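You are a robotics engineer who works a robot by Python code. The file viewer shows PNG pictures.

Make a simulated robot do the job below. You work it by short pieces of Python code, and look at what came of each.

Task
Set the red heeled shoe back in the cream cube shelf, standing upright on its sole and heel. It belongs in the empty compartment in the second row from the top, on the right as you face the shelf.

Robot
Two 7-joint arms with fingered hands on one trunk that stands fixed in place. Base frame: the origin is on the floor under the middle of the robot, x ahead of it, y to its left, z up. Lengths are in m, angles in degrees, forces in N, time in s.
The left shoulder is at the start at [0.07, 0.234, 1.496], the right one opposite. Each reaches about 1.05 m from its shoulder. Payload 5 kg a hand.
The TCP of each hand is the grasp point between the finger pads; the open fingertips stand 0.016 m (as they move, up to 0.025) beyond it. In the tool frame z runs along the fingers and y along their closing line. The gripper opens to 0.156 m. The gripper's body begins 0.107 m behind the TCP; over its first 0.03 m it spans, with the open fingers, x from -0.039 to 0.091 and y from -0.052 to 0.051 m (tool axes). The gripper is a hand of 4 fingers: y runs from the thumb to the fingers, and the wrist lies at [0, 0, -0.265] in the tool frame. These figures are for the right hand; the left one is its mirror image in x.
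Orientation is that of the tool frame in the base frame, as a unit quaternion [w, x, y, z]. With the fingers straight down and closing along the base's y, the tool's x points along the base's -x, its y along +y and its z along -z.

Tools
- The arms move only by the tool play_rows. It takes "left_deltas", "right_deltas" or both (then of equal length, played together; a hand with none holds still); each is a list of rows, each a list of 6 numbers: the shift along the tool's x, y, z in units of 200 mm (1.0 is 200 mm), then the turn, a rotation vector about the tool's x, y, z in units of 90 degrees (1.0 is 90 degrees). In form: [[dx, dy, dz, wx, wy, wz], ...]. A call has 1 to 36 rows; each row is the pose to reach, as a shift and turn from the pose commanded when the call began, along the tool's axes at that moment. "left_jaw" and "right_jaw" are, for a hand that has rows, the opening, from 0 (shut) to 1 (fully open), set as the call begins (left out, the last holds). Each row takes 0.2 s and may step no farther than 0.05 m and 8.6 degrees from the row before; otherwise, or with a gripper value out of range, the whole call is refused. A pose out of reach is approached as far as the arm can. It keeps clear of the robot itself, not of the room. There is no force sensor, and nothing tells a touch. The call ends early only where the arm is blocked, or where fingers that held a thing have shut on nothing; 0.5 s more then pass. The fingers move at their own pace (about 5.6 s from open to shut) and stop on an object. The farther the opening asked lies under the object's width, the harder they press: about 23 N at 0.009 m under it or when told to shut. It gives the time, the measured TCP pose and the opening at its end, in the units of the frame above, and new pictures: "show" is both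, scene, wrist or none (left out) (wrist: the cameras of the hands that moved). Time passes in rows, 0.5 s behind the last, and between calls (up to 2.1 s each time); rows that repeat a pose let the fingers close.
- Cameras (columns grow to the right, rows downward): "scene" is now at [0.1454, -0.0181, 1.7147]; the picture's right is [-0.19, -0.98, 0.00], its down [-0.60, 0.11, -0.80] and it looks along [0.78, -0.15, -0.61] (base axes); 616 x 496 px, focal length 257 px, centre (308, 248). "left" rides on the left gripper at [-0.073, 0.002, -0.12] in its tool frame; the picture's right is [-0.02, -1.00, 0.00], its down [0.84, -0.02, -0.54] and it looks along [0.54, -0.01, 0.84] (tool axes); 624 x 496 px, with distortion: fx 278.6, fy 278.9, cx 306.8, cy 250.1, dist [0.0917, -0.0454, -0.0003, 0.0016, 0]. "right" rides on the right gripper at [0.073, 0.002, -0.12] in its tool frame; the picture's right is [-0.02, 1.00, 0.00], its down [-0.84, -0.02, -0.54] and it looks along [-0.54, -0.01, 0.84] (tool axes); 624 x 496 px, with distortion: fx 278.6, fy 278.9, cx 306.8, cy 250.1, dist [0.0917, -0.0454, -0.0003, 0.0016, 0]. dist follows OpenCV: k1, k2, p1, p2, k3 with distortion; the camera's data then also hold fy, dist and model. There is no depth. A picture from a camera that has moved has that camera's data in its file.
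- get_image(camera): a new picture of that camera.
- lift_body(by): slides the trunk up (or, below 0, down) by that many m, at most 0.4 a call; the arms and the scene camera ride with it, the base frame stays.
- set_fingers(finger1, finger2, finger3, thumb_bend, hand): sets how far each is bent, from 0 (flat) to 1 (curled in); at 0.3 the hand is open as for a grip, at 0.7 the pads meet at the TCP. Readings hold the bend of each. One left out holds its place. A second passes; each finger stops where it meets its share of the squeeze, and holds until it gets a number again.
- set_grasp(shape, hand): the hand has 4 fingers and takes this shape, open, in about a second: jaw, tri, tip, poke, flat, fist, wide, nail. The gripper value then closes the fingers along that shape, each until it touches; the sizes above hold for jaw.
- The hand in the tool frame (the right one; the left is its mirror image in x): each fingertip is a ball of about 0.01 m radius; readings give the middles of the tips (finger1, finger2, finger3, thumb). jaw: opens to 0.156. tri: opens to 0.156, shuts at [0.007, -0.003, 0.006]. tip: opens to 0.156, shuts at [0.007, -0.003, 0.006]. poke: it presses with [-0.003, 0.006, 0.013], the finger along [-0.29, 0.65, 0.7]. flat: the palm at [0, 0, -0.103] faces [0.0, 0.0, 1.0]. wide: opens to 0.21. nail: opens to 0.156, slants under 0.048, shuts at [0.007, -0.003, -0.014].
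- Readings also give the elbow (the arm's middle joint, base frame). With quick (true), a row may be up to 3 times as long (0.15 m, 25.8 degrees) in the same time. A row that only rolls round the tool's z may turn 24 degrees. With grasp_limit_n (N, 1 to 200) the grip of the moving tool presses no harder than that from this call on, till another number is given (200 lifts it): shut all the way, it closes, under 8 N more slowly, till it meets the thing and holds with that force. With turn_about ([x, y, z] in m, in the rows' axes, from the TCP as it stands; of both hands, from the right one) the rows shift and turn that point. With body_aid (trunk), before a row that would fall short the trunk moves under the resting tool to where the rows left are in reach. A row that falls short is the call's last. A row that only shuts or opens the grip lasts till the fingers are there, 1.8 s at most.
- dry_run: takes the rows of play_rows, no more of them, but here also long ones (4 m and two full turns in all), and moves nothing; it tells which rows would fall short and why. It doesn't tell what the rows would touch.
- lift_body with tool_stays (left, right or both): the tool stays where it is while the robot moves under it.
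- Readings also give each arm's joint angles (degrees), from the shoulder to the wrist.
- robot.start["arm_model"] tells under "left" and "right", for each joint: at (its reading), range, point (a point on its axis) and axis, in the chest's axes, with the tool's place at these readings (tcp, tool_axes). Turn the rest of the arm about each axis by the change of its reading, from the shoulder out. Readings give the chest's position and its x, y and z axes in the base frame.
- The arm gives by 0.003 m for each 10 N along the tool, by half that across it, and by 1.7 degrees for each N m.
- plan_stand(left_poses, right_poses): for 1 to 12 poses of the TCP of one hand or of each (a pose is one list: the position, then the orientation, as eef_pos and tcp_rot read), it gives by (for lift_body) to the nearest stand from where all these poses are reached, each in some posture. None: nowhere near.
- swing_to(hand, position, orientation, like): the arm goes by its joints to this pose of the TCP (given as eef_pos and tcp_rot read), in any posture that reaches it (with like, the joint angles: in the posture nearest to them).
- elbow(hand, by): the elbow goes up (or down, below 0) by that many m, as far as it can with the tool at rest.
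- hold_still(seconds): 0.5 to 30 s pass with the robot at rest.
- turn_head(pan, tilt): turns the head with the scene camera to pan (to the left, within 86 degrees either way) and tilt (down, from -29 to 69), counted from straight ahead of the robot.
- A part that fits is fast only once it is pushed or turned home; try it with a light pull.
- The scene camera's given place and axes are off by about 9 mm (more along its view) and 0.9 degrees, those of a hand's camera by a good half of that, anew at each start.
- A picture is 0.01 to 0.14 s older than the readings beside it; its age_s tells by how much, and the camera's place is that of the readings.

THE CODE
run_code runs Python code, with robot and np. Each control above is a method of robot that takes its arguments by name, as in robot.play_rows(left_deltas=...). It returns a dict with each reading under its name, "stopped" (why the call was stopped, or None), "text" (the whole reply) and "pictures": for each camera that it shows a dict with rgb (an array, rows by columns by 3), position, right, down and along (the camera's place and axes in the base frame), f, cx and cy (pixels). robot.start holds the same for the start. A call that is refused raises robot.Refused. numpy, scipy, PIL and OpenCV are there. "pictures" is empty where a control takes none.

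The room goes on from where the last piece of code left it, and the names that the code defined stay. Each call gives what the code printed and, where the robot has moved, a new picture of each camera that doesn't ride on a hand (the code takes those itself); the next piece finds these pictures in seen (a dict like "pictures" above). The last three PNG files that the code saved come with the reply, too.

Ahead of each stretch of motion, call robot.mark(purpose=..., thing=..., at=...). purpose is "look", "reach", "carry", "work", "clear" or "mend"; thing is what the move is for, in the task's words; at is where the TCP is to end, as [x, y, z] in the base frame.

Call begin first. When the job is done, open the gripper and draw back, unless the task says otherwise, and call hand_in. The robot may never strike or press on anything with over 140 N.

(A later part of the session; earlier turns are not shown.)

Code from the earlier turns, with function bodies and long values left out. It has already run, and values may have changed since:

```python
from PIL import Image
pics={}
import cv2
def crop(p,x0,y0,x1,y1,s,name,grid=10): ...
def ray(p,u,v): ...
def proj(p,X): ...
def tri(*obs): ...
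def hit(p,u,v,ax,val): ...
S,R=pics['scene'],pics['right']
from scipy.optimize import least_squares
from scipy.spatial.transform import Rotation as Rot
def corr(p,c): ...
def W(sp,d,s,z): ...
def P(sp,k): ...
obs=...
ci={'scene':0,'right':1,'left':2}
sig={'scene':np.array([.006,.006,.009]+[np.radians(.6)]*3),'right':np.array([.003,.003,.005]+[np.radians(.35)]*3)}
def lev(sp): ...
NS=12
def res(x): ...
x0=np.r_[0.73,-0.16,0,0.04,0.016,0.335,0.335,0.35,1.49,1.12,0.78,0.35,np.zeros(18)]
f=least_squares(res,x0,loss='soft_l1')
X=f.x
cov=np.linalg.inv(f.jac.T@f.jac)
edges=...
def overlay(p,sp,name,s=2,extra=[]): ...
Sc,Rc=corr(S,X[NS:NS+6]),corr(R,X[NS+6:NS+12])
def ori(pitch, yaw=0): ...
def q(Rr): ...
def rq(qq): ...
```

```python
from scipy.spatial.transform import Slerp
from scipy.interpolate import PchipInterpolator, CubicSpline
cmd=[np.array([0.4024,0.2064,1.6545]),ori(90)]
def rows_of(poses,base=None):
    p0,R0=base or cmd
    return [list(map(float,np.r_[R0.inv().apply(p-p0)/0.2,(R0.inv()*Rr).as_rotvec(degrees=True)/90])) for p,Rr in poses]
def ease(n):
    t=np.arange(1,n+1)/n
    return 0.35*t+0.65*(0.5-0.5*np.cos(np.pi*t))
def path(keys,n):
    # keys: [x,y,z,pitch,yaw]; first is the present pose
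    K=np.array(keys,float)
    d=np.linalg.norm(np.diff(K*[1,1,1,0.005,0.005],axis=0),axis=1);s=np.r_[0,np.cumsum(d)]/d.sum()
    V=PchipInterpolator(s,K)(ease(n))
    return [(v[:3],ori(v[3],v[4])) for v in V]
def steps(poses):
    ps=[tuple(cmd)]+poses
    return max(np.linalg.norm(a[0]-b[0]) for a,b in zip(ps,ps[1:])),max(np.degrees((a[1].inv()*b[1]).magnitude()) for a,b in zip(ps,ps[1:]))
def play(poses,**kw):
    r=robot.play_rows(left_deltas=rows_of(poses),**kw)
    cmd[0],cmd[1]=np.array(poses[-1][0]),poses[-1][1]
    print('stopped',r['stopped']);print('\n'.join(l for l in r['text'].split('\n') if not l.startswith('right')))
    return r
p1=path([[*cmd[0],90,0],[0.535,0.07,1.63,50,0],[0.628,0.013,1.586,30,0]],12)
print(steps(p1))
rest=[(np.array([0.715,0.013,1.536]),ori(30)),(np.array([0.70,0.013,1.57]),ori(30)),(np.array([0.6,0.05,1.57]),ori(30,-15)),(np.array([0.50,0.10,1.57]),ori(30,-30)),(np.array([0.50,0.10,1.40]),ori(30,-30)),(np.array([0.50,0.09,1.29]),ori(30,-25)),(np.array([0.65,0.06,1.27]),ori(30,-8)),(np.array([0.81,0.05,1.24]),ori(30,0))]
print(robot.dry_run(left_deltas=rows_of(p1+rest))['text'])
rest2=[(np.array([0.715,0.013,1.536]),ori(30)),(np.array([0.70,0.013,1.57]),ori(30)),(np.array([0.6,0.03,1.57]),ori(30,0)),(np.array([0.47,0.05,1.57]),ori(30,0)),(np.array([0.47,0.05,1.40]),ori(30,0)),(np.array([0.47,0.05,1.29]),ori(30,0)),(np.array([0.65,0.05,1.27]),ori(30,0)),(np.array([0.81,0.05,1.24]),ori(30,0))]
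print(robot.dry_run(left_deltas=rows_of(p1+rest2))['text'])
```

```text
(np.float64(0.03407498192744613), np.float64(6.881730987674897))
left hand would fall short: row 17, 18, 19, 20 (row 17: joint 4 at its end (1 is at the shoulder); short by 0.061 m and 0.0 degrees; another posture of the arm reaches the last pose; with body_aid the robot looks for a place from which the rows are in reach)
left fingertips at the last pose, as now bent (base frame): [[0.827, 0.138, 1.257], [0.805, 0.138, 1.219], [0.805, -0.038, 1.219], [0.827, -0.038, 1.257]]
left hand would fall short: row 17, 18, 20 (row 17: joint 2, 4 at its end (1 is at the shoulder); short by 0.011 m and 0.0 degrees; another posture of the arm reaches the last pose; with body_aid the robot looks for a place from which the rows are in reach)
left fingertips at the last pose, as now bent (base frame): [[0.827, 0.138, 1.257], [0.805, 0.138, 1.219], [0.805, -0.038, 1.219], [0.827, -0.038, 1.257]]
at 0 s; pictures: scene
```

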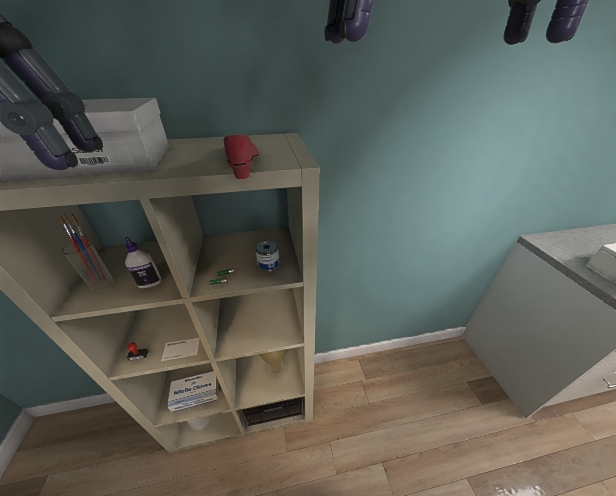

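```python
def PO(x,y,z,p,yw): return (np.array([x,y,z]),ori(p,yw))
for pit in [30,40]:
  pp=path([[*cmd[0],90,0],[0.535,0.07,1.63,pit+20,0],[0.628,0.013,1.586,pit,0]],12)
  for x,y,yw in [(0.53,-0.02,-45),(0.555,0.03,-55),(0.49,-0.04,-25),(0.475,-0.03,-5)]:
    rest=[PO(0.715,0.013,1.536,pit,0),PO(0.70,0.013,1.57,pit,0),PO((0.7+x)/2,(0.013+y)/2,1.57,pit,yw/2),PO(x,y,1.57,pit,yw),PO(x,y,1.4,pit,yw),PO(x,y,1.3,pit,yw),PO(0.66,0.04,1.27,pit,yw/3),PO(0.81,0.05,1.24,pit,0)]
    d=robot.dry_run(left_deltas=rows_of(pp+rest))
    print(pit,x,y,yw,d['text'].split('\n')[0])
print(d.keys())
```

```text
30 0.53 -0.02 -45 left hand would fall short: row 20 (row 20: joint 1, 2 at its end (1 is at the shoulder); short by 0.064 m and 7.0 degrees; another posture of the arm reaches the last pose; with body_aid the robot looks for a place from which the rows are in reach)
30 0.555 0.03 -55 left hand would fall short: row 20 (row 20: joint 1, 2 at its end (1 is at the shoulder); short by 0.058 m and 7.0 degrees; another posture of the arm reaches the last pose; with body_aid the robot looks for a place from which the rows are in reach)
30 0.49 -0.04 -25 left hand would fall short: row 20 (row 20: joint 1, 2 at its end (1 is at the shoulder); short by 0.077 m and 4.0 degrees; another posture of the arm reaches the last pose; with body_aid the robot looks for a place from which the rows are in reach)
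30 0.475 -0.03 -5 left hand would fall short: row 17, 18, 19, 20 (row 17: joint 1, 2 at its end (1 is at the shoulder); short by 0.032 m and 0.0 degrees; another posture of the arm reaches the last pose; with body_aid the robot looks for a place from which the rows are in reach)
40 0.53 -0.02 -45 left hand would fall short: row 14, 20 (row 14: joint 1, 2 at its end (1 is at the shoulder); short by 0.013 m and 0.0 degrees; another posture of the arm reaches the last pose; with body_aid the robot looks for a place from which the rows are in reach)
40 0.555 0.03 -55 left hand would fall short: row 14, 20 (row 14: joint 1, 2 at its end (1 is at the shoulder); short by 0.013 m and 0.0 degrees; another posture of the arm reaches the last pose; with body_aid the robot looks for a place from which the rows are in reach)
40 0.49 -0.04 -25 left hand would fall short: row 14, 20 (row 14: joint 1, 2 at its end (1 is at the shoulder); short by 0.013 m and 0.0 degrees; another posture of the arm reaches the last pose; with body_aid the robot looks for a place from which the rows are in reach)
40 0.475 -0.03 -5 left hand would fall short: row 14, 18, 20 (row 14: joint 1, 2 at its end (1 is at the shoulder); short by 0.013 m and 0.0 degrees; another posture of the arm reaches the last pose; with body_aid the robot looks for a place from which the rows are in reach)
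dict_keys(['stopped', 'text', 'left hand would fall short', 'left fingertips at the last pose, as now bent (base frame)', 'pictures'])
at 0 s; pictures: scene
```

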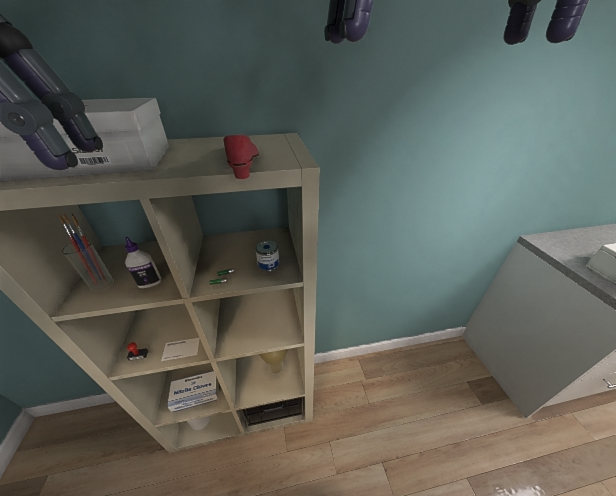

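```python
AM=robot.start['arm_model']['left']
at=np.array(AM['at']);rng=np.array(AM['range']);pt=np.array(AM['point']);ax=np.array(AM['axis']);ax/=np.linalg.norm(ax,axis=1)[:,None]
chest=np.array([-0.0005,0.0007,1.4961])
def fk(j,ch=chest):
    Rm=np.eye(3);t=np.zeros(3);pts=[]
    for i in range(7):
        pts.append(Rm@pt[i]+t+ch)
        Ri=Rot.from_rotvec(ax[i]*np.radians(j[i]-at[i])).as_matrix()
        t=Rm@(pt[i]-Ri@pt[i])+t;Rm=Rm@Ri
    return Rm@np.array(AM['tcp'])+t+ch,Rot.from_matrix(Rm@np.array(AM['tool_axes']).T),np.array(pts)
def ik(pose,j0,ch=chest,w=1e-5):
    def r(j):
        p,Rr,_=fk(j,ch)
        return np.r_[p-pose[0],0.3*(Rr*pose[1].inv()).as_rotvec(),w*(j-j0)]
    f=least_squares(r,np.clip(j0,rng[:,0]+.1,rng[:,1]-.1),bounds=(rng[:,0],rng[:,1]))
    return f.x,np.linalg.norm(f.fun[:6])
rs=np.random.RandomState(0);sol=[]
tgt=PO(0.60,0.02,1.605,30,0)
for k in range(80):
    j,e=ik(tgt,rs.uniform(rng[:,0],rng[:,1]))
    if e<1e-3: sol.append(j)
sol.sort(key=lambda j:(j[1]>90,j[2]))
for j in sol:
    tr=np.array([fk(at+(j-at)*s)[0] for s in np.linspace(0,1,21)])
    d=(tr[-1]-tr[0]);d/=np.linalg.norm(d)
    print(j.round(0),'elbow',fk(j)[2][3].round(2),'dev',np.linalg.norm(np.cross(tr-tr[0],d),axis=1).max().round(2),'xmax',tr[:,0].max().round(2),'z',tr[:,2].min().round(2),tr[:,2].max().round(2))
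```

```text
[ 102.   37.  -71.  130.   53. -103.  172.] elbow [0.36 0.42 1.57] dev 0.37 xmax 0.71 z 1.61 1.92
[ 102.   37.  -71.  130.   53. -103.  172.] elbow [0.36 0.42 1.57] dev 0.37 xmax 0.71 z 1.61 1.92
[ 101.   36.  -70.  130.   52. -104.  171.] elbow [0.36 0.42 1.56] dev 0.37 xmax 0.71 z 1.61 1.92
[ 111.   38.  -68.  113. -120.   97.  -22.] elbow [0.34 0.42 1.61] dev 0.24 xmax 0.61 z 1.52 1.66
[ 110.   37.  -67.  113. -120.   98.  -23.] elbow [0.35 0.42 1.61] dev 0.24 xmax 0.61 z 1.52 1.66
[  83.   26.  -56.  128.   37. -115.  161.] elbow [0.4  0.36 1.48] dev 0.38 xmax 0.74 z 1.61 1.9
[  83.   26.  -56.  128.   37. -115.  160.] elbow [0.4  0.36 1.47] dev 0.38 xmax 0.74 z 1.61 1.9
[  83.   26.  -56.  128.   37. -115.  160.] elbow [0.4  0.36 1.47] dev 0.38 xmax 0.74 z 1.61 1.9
[  83.   26.  -56.  128.   37. -115.  160.] elbow [0.4  0.36 1.47] dev 0.38 xmax 0.74 z 1.6 1.9
[  83.   26.  -56.  128.   37. -115.  160.] elbow [0.4  0.36 1.47] dev 0.38 xmax 0.74 z 1.6 1.9
[  83.   26.  -56.  128.   37. -115.  160.] elbow [0.4  0.36 1.47] dev 0.38 xmax 0.74 z 1.6 1.9
[  83.   26.  -56.  128.   37. -115.  160.] elbow [0.4  0.36 1.47] dev 0.38 xmax 0.74 z 1.6 1.9
[  83.   26.  -56.  128.   37. -115.  160.] elbow [0.4  0.36 1.47] dev 0.38 xmax 0.74 z 1.6 1.9
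[  83.   24.  -40.  116. -144.  115.  -39.] elbow [0.4  0.36 1.48] dev 0.28 xmax 0.62 z 1.47 1.66
[  82.   24.  -40.  116. -144.  115.  -39.] elbow [0.4  0.36 1.48] dev 0.28 xmax 0.62 z 1.47 1.66
[  82.   24.  -40.  116. -144.  115.  -39.] elbow [0.4  0.36 1.48] dev 0.28 xmax 0.62 z 1.47 1.66
[  82.   24.  -40.  116. -144.  115.  -39.] elbow [0.4  0.36 1.48] dev 0.28 xmax 0.62 z 1.47 1.66
[-20. 147.  61. 112. -91.  65. -13.] elbow [0.19 0.4  1.78] dev 0.05 xmax 0.6 z 1.6 1.66
[-20. 147.  61. 112. -91.  65. -13.] elbow [0.19 0.4  1.78] dev 0.05 xmax 0.6 z 1.6 1.66
[-20. 147.  61. 112. -91.  65. -13.] elbow [0.19 0.4  1.78] dev 0.05 xmax 0.6 z 1.6 1.66
[-20. 147.  61. 112. -91.  65. -13.] elbow [0.19 0.4  1.78] dev 0.05 xmax 0.6 z 1.6 1.66
[-20. 147.  61. 112. -91.  65. -13.] elbow [0.19 0.4  1.78] dev 0.05 xmax 0.6 z 1.6 1.66
[-20. 147.  61. 112. -91.  65. -13.] elbow [0.19 0.4  1.78] dev 0.05 xmax 0.6 z 1.6 1.66
[-20. 147.  61. 112. -91.  65. -13.] elbow [0.19 0.4  1.78] dev 0.05 xmax 0.6 z 1.6 1.66
[-20. 147.  61. 112. -91.  65. -13.] elbow [0.19 0.4  1.78] dev 0.05 xmax 0.6 z 1.6 1.66
[-20. 147.  61. 112. -91.  65. -13.] elbow [0.19 0.4  1.78] dev 0.05 xmax 0.6 z 1.6 1.66
[-20. 147.  61. 112. -91.  65. -13.] elbow [0.19 0.4  1.78] dev 0.05 xmax 0.6 z 1.6 1.66
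at 0 s; pictures: none, as the robot has not moved
```

```python
j=at.copy()
for ps in [PO(0.628,0.013,1.586,30,0),PO(0.715,0.013,1.536,30,0),PO(0.70,0.013,1.57,30,0),PO(0.53,-0.02,1.57,30,-45),PO(0.81,0.07,1.5,30,-8)]:
    j,e=ik(ps,j);print(j.round(0),round(e,4))
robot.mark(purpose='reach',thing='red heeled shoe',at=[0.628,0.013,1.586])
r1=play(p1,left_jaw=0.62,show='both')
L1=r1['pictures']['left'];S1=r1['pictures']['scene'];R1=robot.get_image(camera='right')['pictures']['right']
overlay(L1,X[:NS],'a.png');crop(R1,300,200,624,440,4,'b.png',20);crop(S1,80,40,340,240,5,'c.png',20)
```

```text
[-29. 147.  66. 110. -98.  67. -12.] 0.0
[ -49.  147.   75.  101. -112.   69.  -15.] 0.0
[ -47.  146.   77.  101. -109.   71.  -18.] 0.0
[-55. 118.  88. 124. -83.  49. -63.] 0.0
[ -62.  139.   78.   92. -115.   54.  -34.] 0.0
stopped None
time_s: 3.0
left_eef_pos: [0.628, 0.0125, 1.5862]
left_tcp_rot: [0.5, -0.001, 0.866, -0.003]
left_grip_width: 0.0962
left_shape: jaw
left_bend: [0.45, 0.45, 0.45, 0.46]
left_fingertips: [[-0.0225, 0.0571, 0.0065], [0.0221, 0.0587, 0.0062], [0.0223, -0.0575, 0.0058], [-0.0218, -0.0579, 0.0053]]
left_joint angles: [-32.8, 145.4, 69.7, 109.9, -100.0, 70.2, -12.4]
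left_elbow: [0.2429, 0.4076, 1.7474]
left joints allow a turn about the tool's z of: [160.0, -190.0]
trunk travel left (down, up): [-0.882, 0.058]
chest position: [0.0009, -0.0004, 1.4955]
chest axes: [[1.0, 0.0, 0.0], [0.0, 1.0, 0.0], [0.0, 0.0, 1.0]]
head pan, tilt: [-10.8, 37.3]
at 3 s; pictures: scene, a.png, b.png, c.png
```

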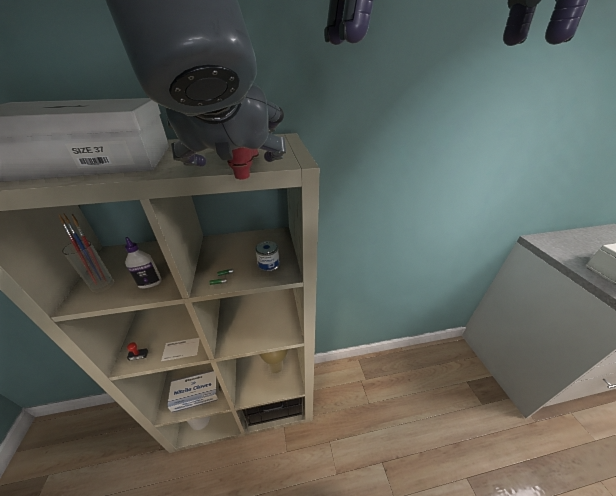

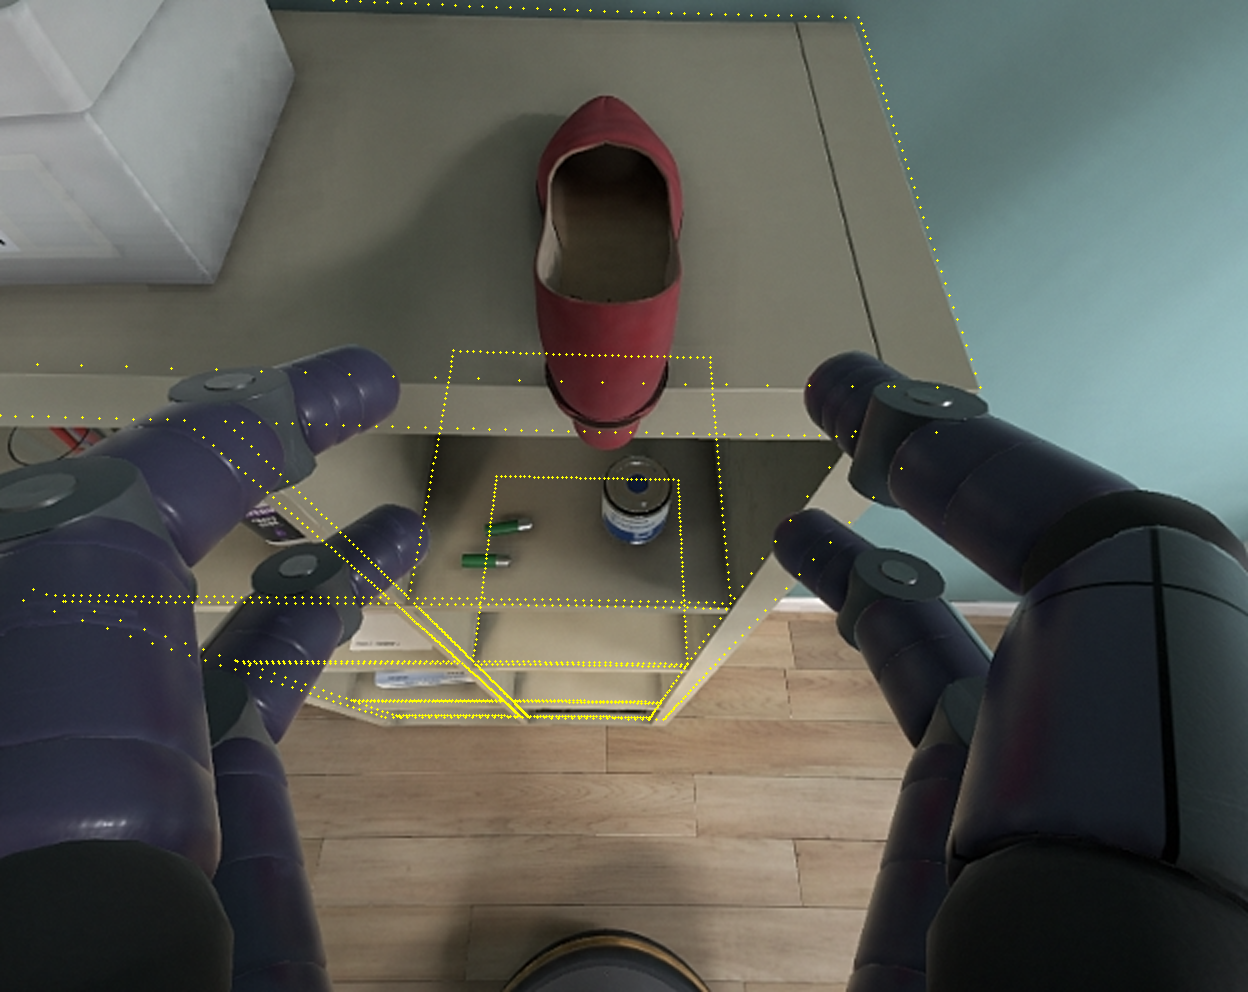

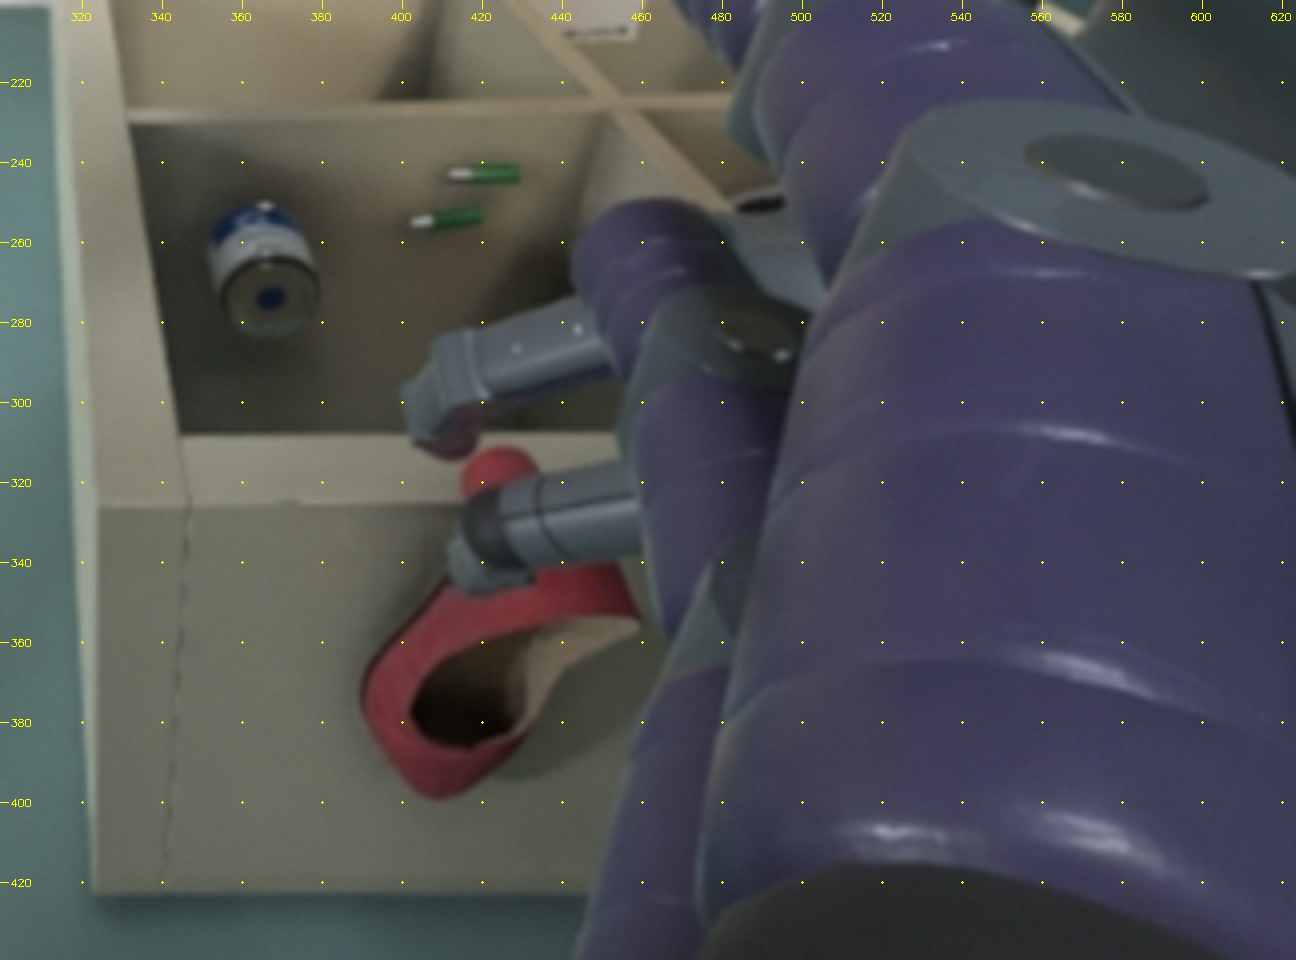

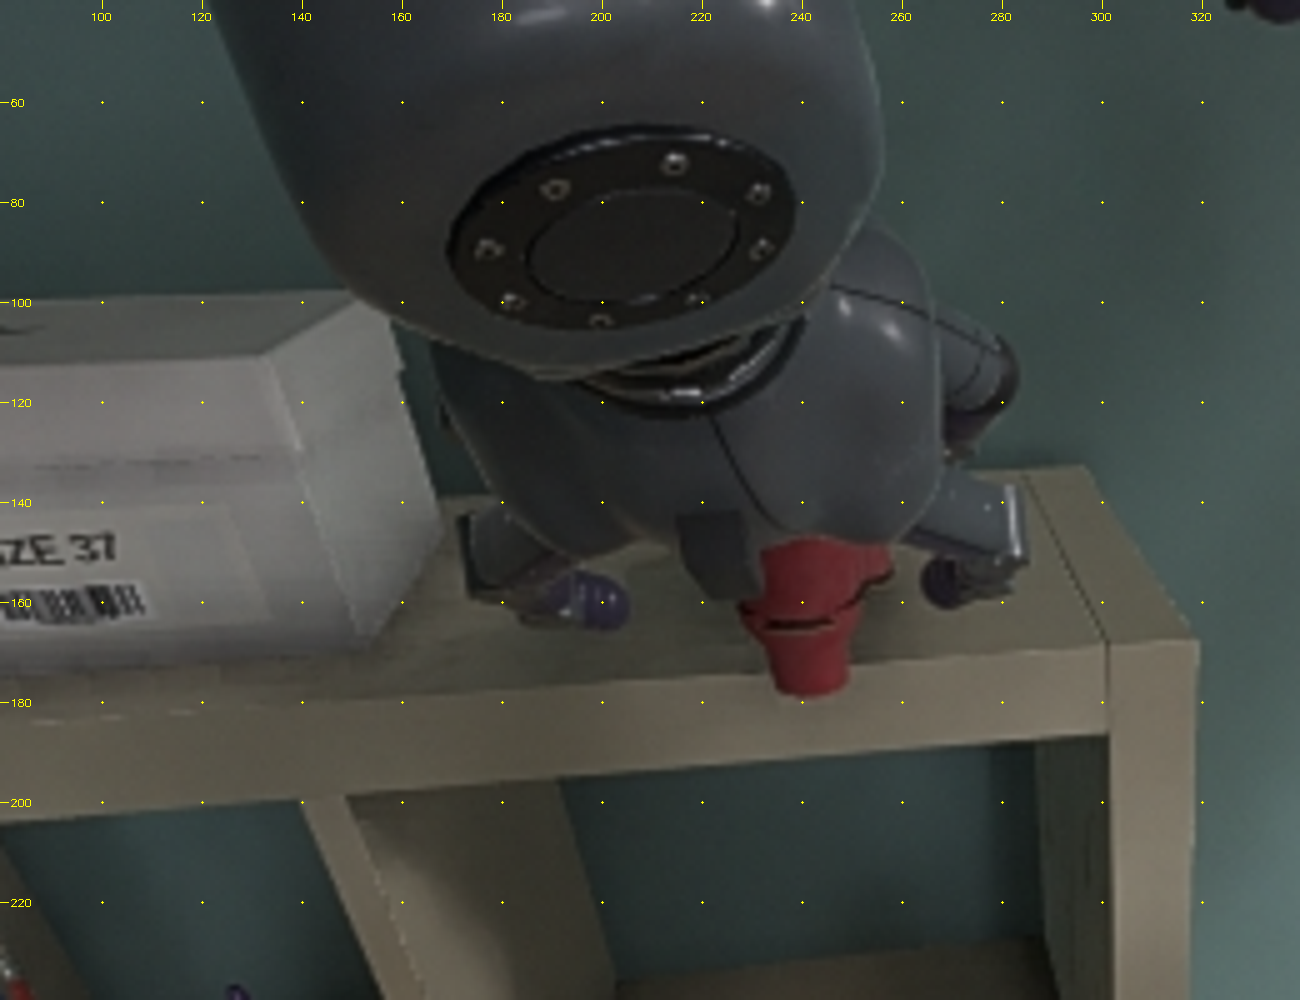

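```python
crop(L1,245,35,365,235,6,'a.png')
crop(L1,380,0,510,240,5,'b.png')
crop(L1,150,160,450,375,4,'c.png',20)
```

```text
at 3 s; pictures: a.png, b.png, c.png
```

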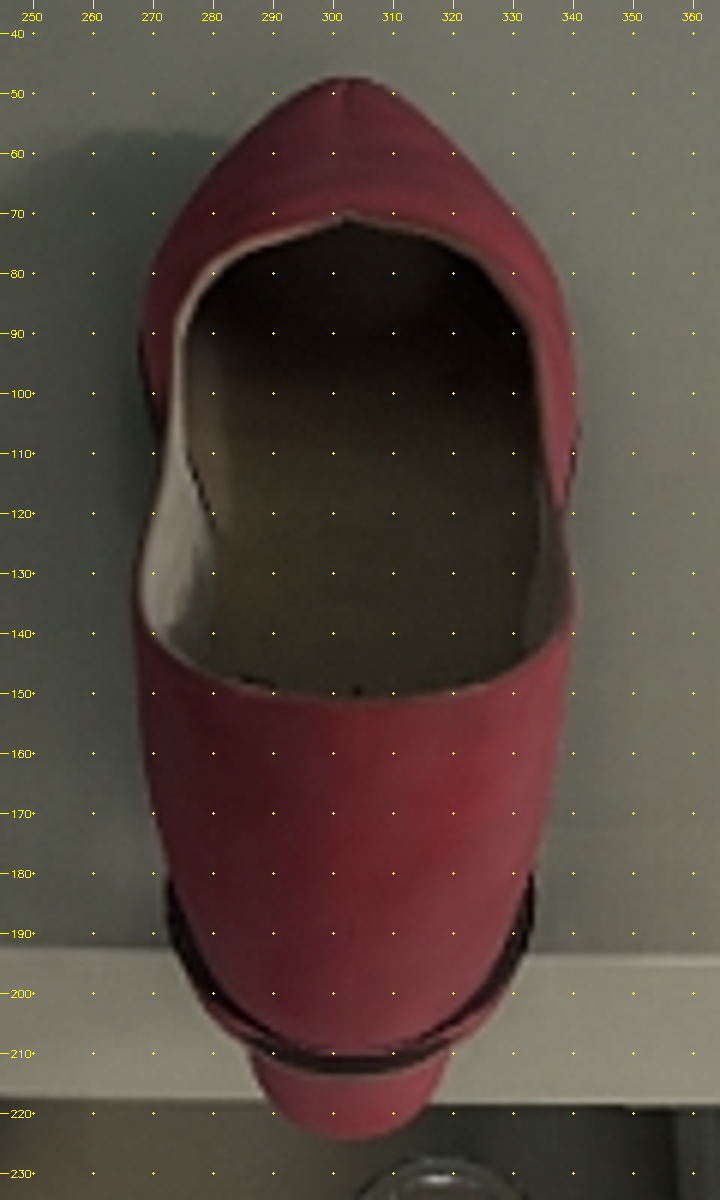

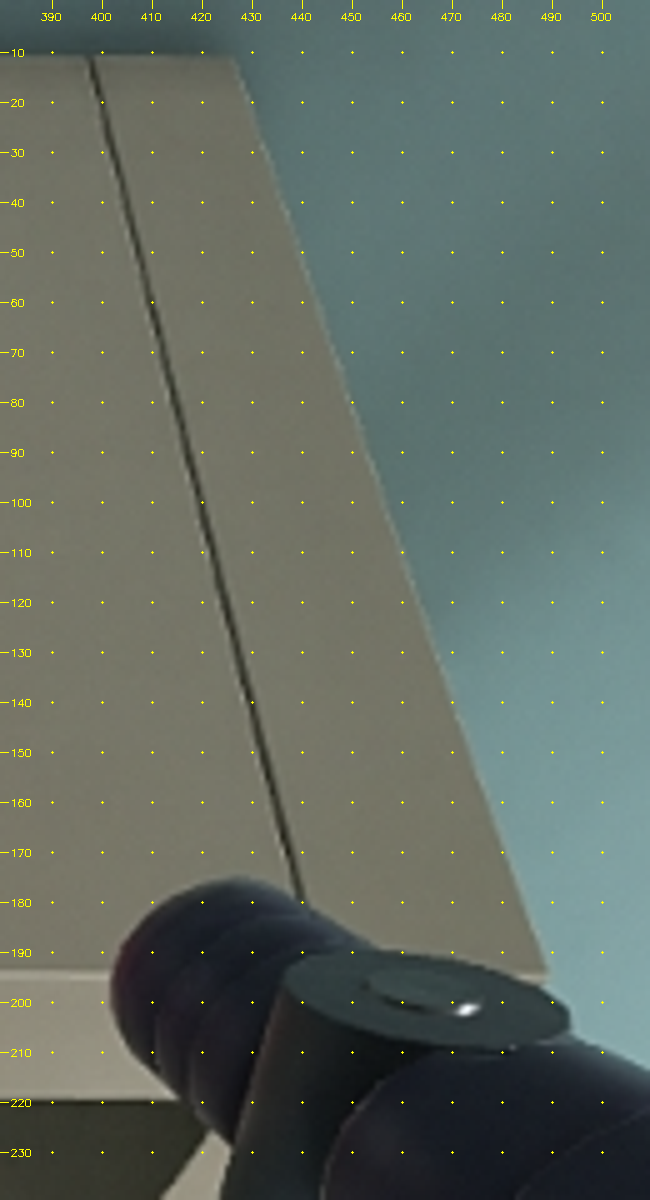

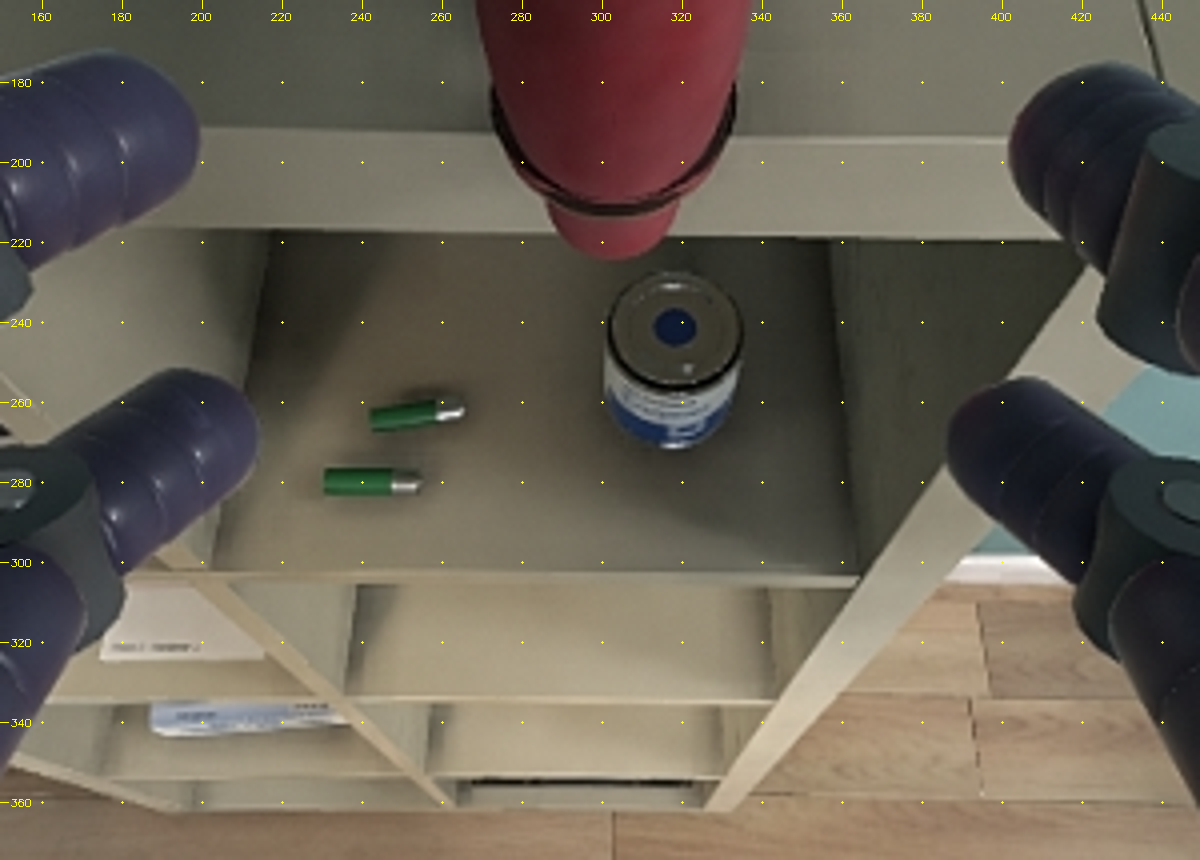

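```python
views={'S0':('scene',S),'R0':('right',R),'L1':('left',L1),'S1':('scene',S1)}
O=[({'scene':'S0','right':'R0'}[c],k,uv) for c,k,uv in obs]
O+=[('L1',('F','o','top'),(489.5,194.3)),('L1',('B','o','top'),(426.3,11)),('L1',('B','i','top'),(397.7,10.6)),('L1',('F','i','f1'),(364.5,303.2)),('L1',('F','i','c1'),(362,306.3)),('L1',('F','a','f1'),(202.2,301.8)),('L1',('F','a','c1'),(206.5,305)),('L1',('F','i','f2'),(343.7,334)),('L1',('F','a','f2'),(235.5,333.2)),('L1',('F','i','f3'),(331,353.5)),('L1',('F','o','g'),(331.5,362.3))]
def tips(r): return np.array(r['left_eef_pos'])+rq(r['left_tcp_rot']).apply(np.array(r['left_fingertips']))
tp=tips(r1);print(tp,proj(L1,tp),proj(corr(S1,X[NS:NS+6]),tp))
KN=[('L1',tp[0],(177,194.5),2.5),('L1',tp[1],(196,269),2.5),('L1',tp[2],(404,270.5),2.5),('L1',tp[3],(424.5,197),2.5),('S1',tp[1],(200,159.8),1.2),('S1',tp[2],(269,156),1.2)]
FP={'can':[('L1',(318.2,241.2)),('R0',(367.2,274)),('S0',(266.5,246))],'soleback':[('L1',(302.5,212)),('S0',(239,164)),('R0',(435,321.5))]}
def fit(X):
    def res(x):
        sp=x[:NS];r=[]
        cs={v:corr(p,x[NS+6*ci[c]:NS+6+6*ci[c]]) for v,(c,p) in views.items()}
        for v,k,uv in O: r+=list((proj(cs[v],P(sp,k))[0]-uv)/0.6)
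        for v,Pt,uv,sg in KN: r+=list((proj(cs[v],Pt)[0]-uv)/sg)
        for c,i in ci.items(): r+=list(x[NS+6*i:NS+6+6*i]/sig[c])
        return np.array(r)
    f=least_squares(res,X,loss='soft_l1');X=f.x
    cov=np.linalg.inv(f.jac.T@f.jac)
    print(X[:NS],np.sqrt(np.diag(cov))[:NS]);print(X[NS:].reshape(3,6));print(f.fun.round(1))
    return X
X=fit(X)
def C(c,p): return corr(p,X[NS+6*ci[c]:NS+6+6*ci[c]])
Sc,Rc,Lc=C('scene',S),C('right',R),C('left',L1)
print('heelbot',tri((Sc,241,178.5),(Rc,425,311),(Lc,302.5,224.3)))
print('soleback',tri((Sc,239,164),(Rc,435,321.5),(Lc,302.5,212)))
print('heeltop',tri((Sc,234.5,134.8),(Rc,454,353.7),(Lc,304,151)))
print('throat',tri((Rc,415.5,386.5),(Lc,302.7,70.8)))
print('toe',tri((Rc,408,399),(Lc,302.5,47.3)))
def match(curveR,curveL):
    cl=np.vstack([np.linspace(a,b,30) for a,b in zip(curveL,curveL[1:])])
    for uv in curveR:
        t=[tri((Rc,*uv),(Lc,*w)) for w in cl];i=np.argmin([x[1][0] for x in t]);print(uv,cl[i].round(0),t[i])
print('rim');match([(445,354),(440,354.7),(435,355.5),(430,356.7),(425,358),(420,360),(415,362),(406,369)],[(304,151),(324,149),(335,144),(339.5,136),(339,128),(336.5,117),(335,102),(333,88),(323,76)])
print('sole');match([(425,325),(421,328.5),(418,332)],[(302.5,212),(317,209),(326,201),(331.5,190),(333,180)])
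print('top edge',hit(Lc,340,193.7,2,X[8]))
```

```text
[[ 0.645   0.0697  1.6021]
 [ 0.6224  0.0711  1.5636]
 [ 0.6218 -0.0451  1.5643]
 [ 0.6434 -0.0453  1.6028]] [[188.7641 191.1873]
 [202.6925 267.0971]
 [408.7809 271.9433]
 [431.0436 198.7421]] [[196.528  131.0512]
 [199.6631 158.8901]
 [269.2901 154.4711]
 [266.4611 127.8279]]
[ 0.7324 -0.1631  0.0017  0.0426  0.0214  0.3382  0.335   0.331   1.496   1.1356  0.8022  0.3596] [0.0017 0.0013 0.0045 0.0006 0.0013 0.0016 0.0024 0.003  0.0013 0.0022 0.0035 0.0065]
[[ 0.0024 -0.0037  0.0188  0.0014  0.0064  0.0024]
 [ 0.0004 -0.0003 -0.0022  0.001   0.0041  0.0006]
 [ 0.0033  0.0007  0.0011  0.0075  0.      0.0063]]
[-0.3  0.1  0.5 -0.1  0.1  0.5 -0.3 -0.3 -0.7 -0.2 -0.  -0.  -0.1  0.7  0.1 -0.   0.2  0.1  0.1 -0.5  1.2 -0.4  0.7  0.5 -0.4 -0.1 -0.3 -0.1  0.5
  0.6 -0.5 -0.2 -0.5  0.1 -0.1 -0.3  0.4  0.  -0.6 -0.1 -0.2 -0.6  0.9 -0.1 -0.4  1.1 -0.3 -0.1 -0.1 -0.2 -0.2  0.6  0.3 -0.1  1.6 -0.5  1.   0.2
 -1.1 -0.  -0.5 -0.1  0.8 -0.2 -0.5 -0.2  0.3  0.4  1.2  0.   0.7  0.1 -1.3 -0.3 -0.6  0.4  0.1  0.3 -1.3 -0.3  0.5 -0.4  1.4 -0.9 -0.  -0.1 -0.1
  0.7 -0.1  0.6 -0.5 -0.1 -0.1 -0.6  0.4 -0.6  2.1  0.1  0.6  0.2  0.1 -0.1 -0.4  0.2  0.7  0.1  1.1  0.2  0.2  1.2  0.   1. ]
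heelbot (array([0.697 , 0.0126, 1.4955]), [0.0013, 0.0009, 0.0004])
soleback (array([0.6853, 0.0123, 1.5304]), [0.0001, 0.0004, 0.0003])
heeltop (array([0.6872, 0.0133, 1.5871]), [0.0028, 0.0031, 0.0021])
throat (array([0.8679, 0.0148, 1.5264]), [0.0001, 0.0001])
toe (array([0.9366, 0.0159, 1.5121]), [0.0003, 0.0003])
rim
(445, 354) [310. 150.] (array([0.6951, 0.008 , 1.5825]), [0.0, 0.0])
(440, 354.7) [323. 149.] (array([0.695 , 0.0004, 1.5838]), [0.0, 0.0])
(435, 355.5) [330. 146.] (array([ 0.7002, -0.0046,  1.5813]), [0.0, 0.0])
(430, 356.7) [336. 142.] (array([ 0.7076, -0.009 ,  1.578 ]), [0.0, 0.0])
(425, 358) [339. 137.] (array([ 0.7189, -0.012 ,  1.572 ]), [0.0, 0.0])
(420, 360) [339. 131.] (array([ 0.7346, -0.0139,  1.5642]), [0.0, 0.0])
(415, 362) [338. 125.] (array([ 0.7535, -0.0151,  1.5543]), [0.0, 0.0])
(406, 369) [336. 107.] (array([ 0.7999, -0.0167,  1.5355]), [0.0, 0.0])
sole
(425, 325) [321. 205.] (array([ 0.6918, -0.0024,  1.5313]), [0.0, 0.0])
(421, 328.5) [328. 197.] (array([ 0.6989, -0.0076,  1.5321]), [0.0, 0.0])
(418, 332) [332. 189.] (array([ 0.7072, -0.0108,  1.5321]), [0.0, 0.0])
top edge [ 0.7316 -0.0232  1.496 ]
at 3 s; pictures: none, as the robot has not moved
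```

```python
G=[0.715,0.0132,1.5362]
robot.mark(purpose='reach',thing='red heeled shoe',at=G)
p2=path([[*cmd[0],30,0],G+[30,0]],6)
r2=play(p2,left_jaw=0.5,show='both')
L2=C('left',r2['pictures']['left']);S2=C('scene',r2['pictures']['scene']);R2=C('right',robot.get_image(camera='right')['pictures']['right'])
print(tips(r2))
overlay(L2,X[:NS],'a.png');crop(R2,360,280,500,410,7,'b.png',20);crop(S2,180,100,300,200,9,'c.png',20)
```

```text
stopped None
time_s: 4.7
left_eef_pos: [0.7157, 0.0139, 1.5362]
left_tcp_rot: [0.5, 0.0, 0.866, -0.002]
left_grip_width: 0.0772
left_shape: jaw
left_bend: [0.5, 0.5, 0.5, 0.5]
left_fingertips: [[-0.022, 0.0478, 0.0059], [0.0219, 0.0472, 0.0053], [0.022, -0.0495, 0.0057], [-0.0225, -0.0478, 0.0058]]
left_joint angles: [-50.2, 146.6, 75.8, 101.4, -112.7, 69.4, -15.6]
left_elbow: [0.3147, 0.3997, 1.691]
left joints allow a turn about the tool's z of: [150.0, -190.0]
trunk travel left (down, up): [-0.882, 0.058]
chest position: [0.0009, -0.0005, 1.4954]
chest axes: [[1.0, 0.0001, 0.0], [-0.0001, 1.0, 0.0001], [0.0, -0.0001, 1.0]]
head pan, tilt: [-10.8, 37.3]
[[ 0.7319  0.0617  1.5521]
 [ 0.7094  0.061   1.5144]
 [ 0.7095 -0.0357  1.5145]
 [ 0.7319 -0.0339  1.553 ]]
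at 5 s; pictures: scene, a.png, b.png, c.png
```

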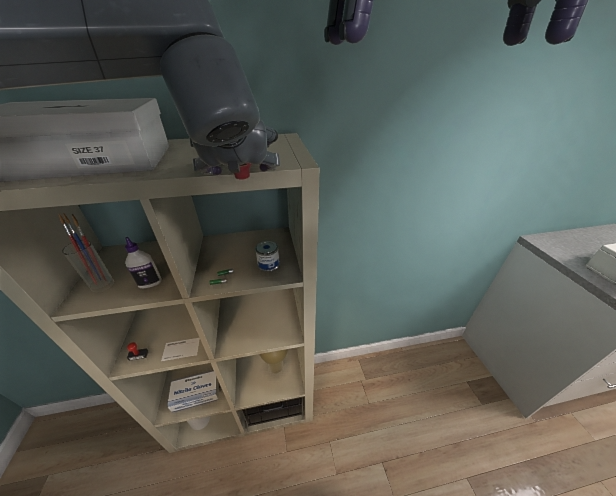

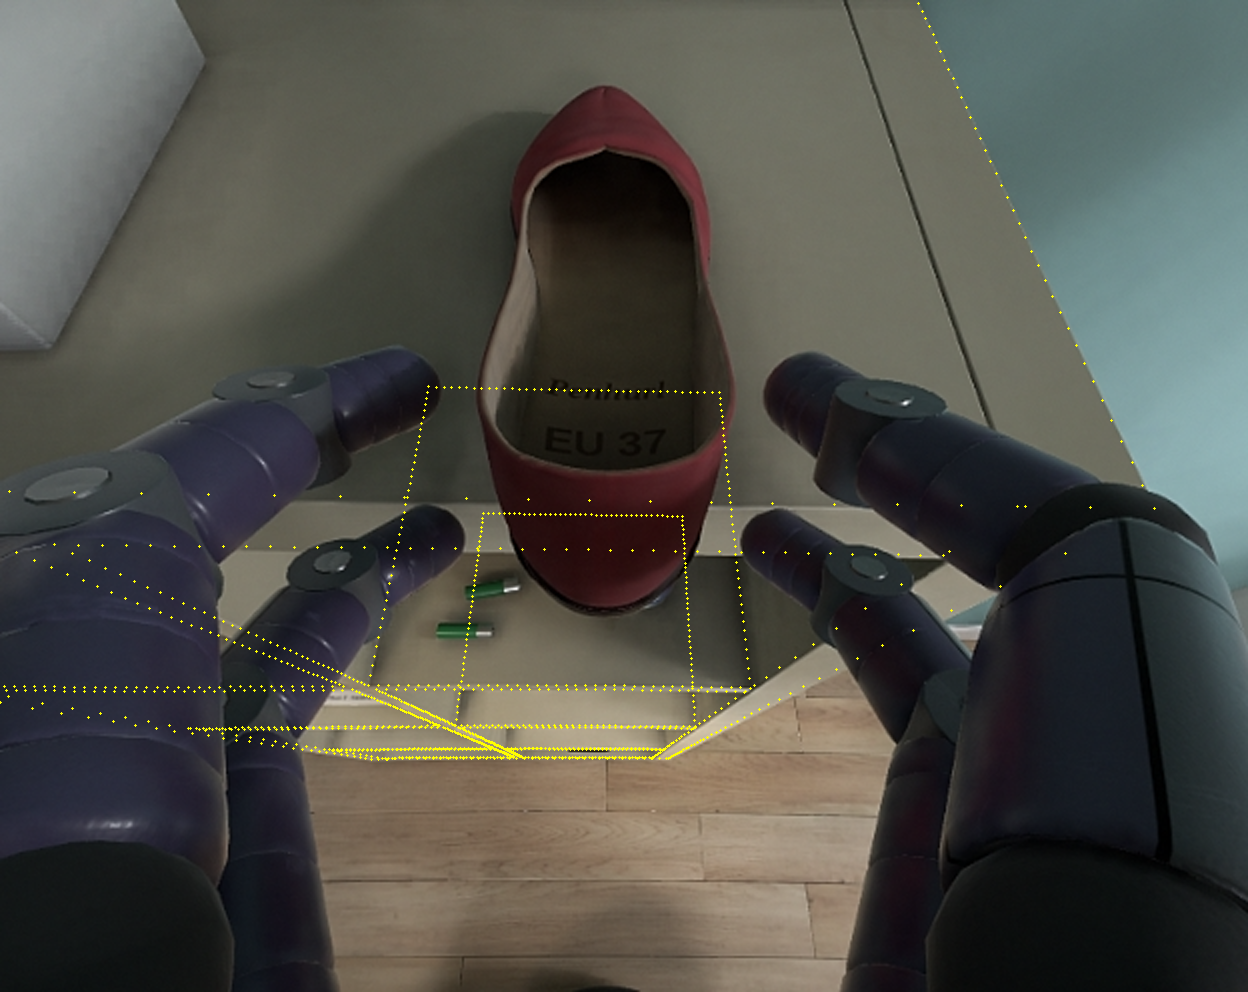

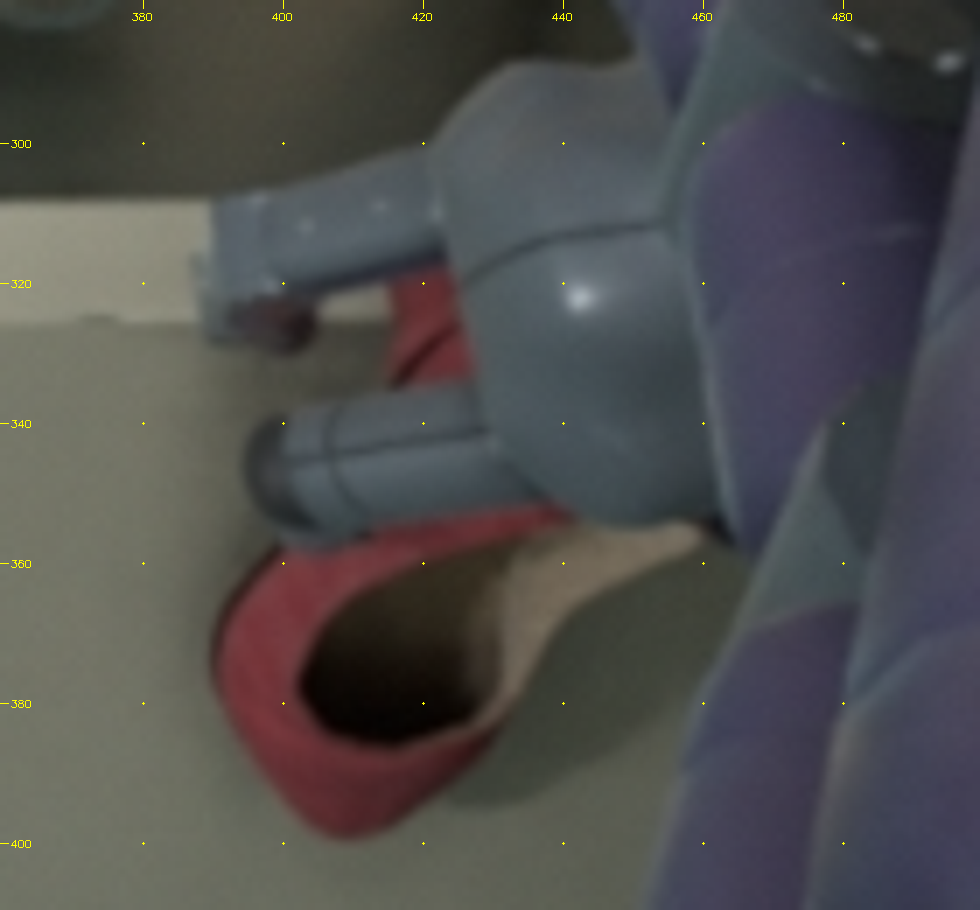

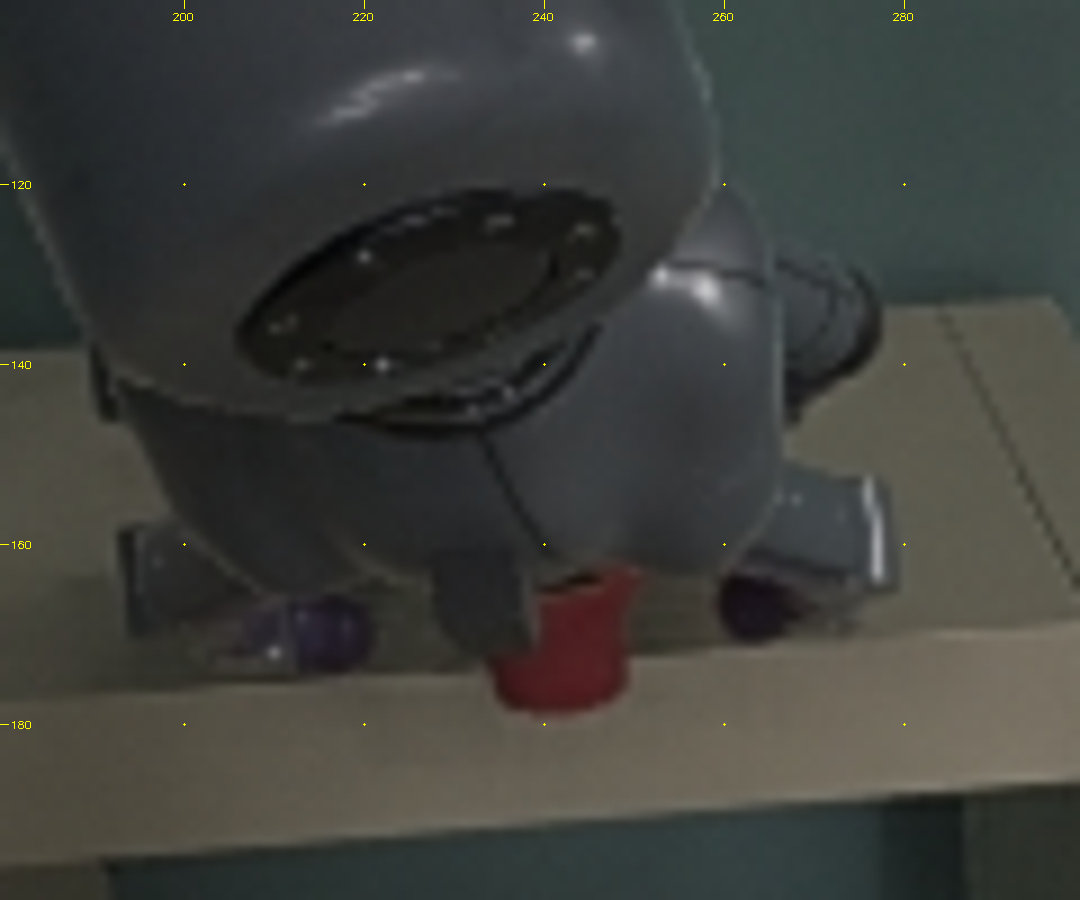

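```python
r3=play([tuple(cmd)],left_jaw=0.0,show='both')
L3=C('left',r3['pictures']['left']);S3=C('scene',r3['pictures']['scene'])
print(tips(r3))
overlay(L3,X[:NS],'a.png');crop(S3,180,100,300,200,9,'c.png',20)
```

```text
stopped None
time_s: 7.5
left_eef_pos: [0.7159, 0.0138, 1.536]
left_tcp_rot: [0.501, 0.0, 0.866, -0.002]
left_grip_width: 0.0432
left_shape: jaw
left_bend: [0.59, 0.62, 0.61, 0.58]
left_fingertips: [[-0.0219, 0.0323, 0.006], [0.022, 0.0262, 0.0059], [0.0217, -0.0277, 0.006], [-0.0227, -0.0325, 0.0057]]
left_joint angles: [-50.1, 146.5, 75.7, 101.6, -112.9, 69.3, -15.5]
left_elbow: [0.3114, 0.3986, 1.693]
left joints allow a turn about the tool's z of: [150.0, -190.0]
trunk travel left (down, up): [-0.882, 0.058]
chest position: [0.0014, -0.0006, 1.4954]
chest axes: [[1.0, 0.0, -0.0003], [0.0, 1.0, 0.0001], [0.0003, -0.0001, 1.0]]
head pan, tilt: [-10.8, 37.3]
[[ 0.7321  0.0461  1.5519]
 [ 0.7101  0.0399  1.5139]
 [ 0.7102 -0.014   1.5143]
 [ 0.7321 -0.0187  1.5529]]
at 8 s; pictures: scene, a.png, c.png
```

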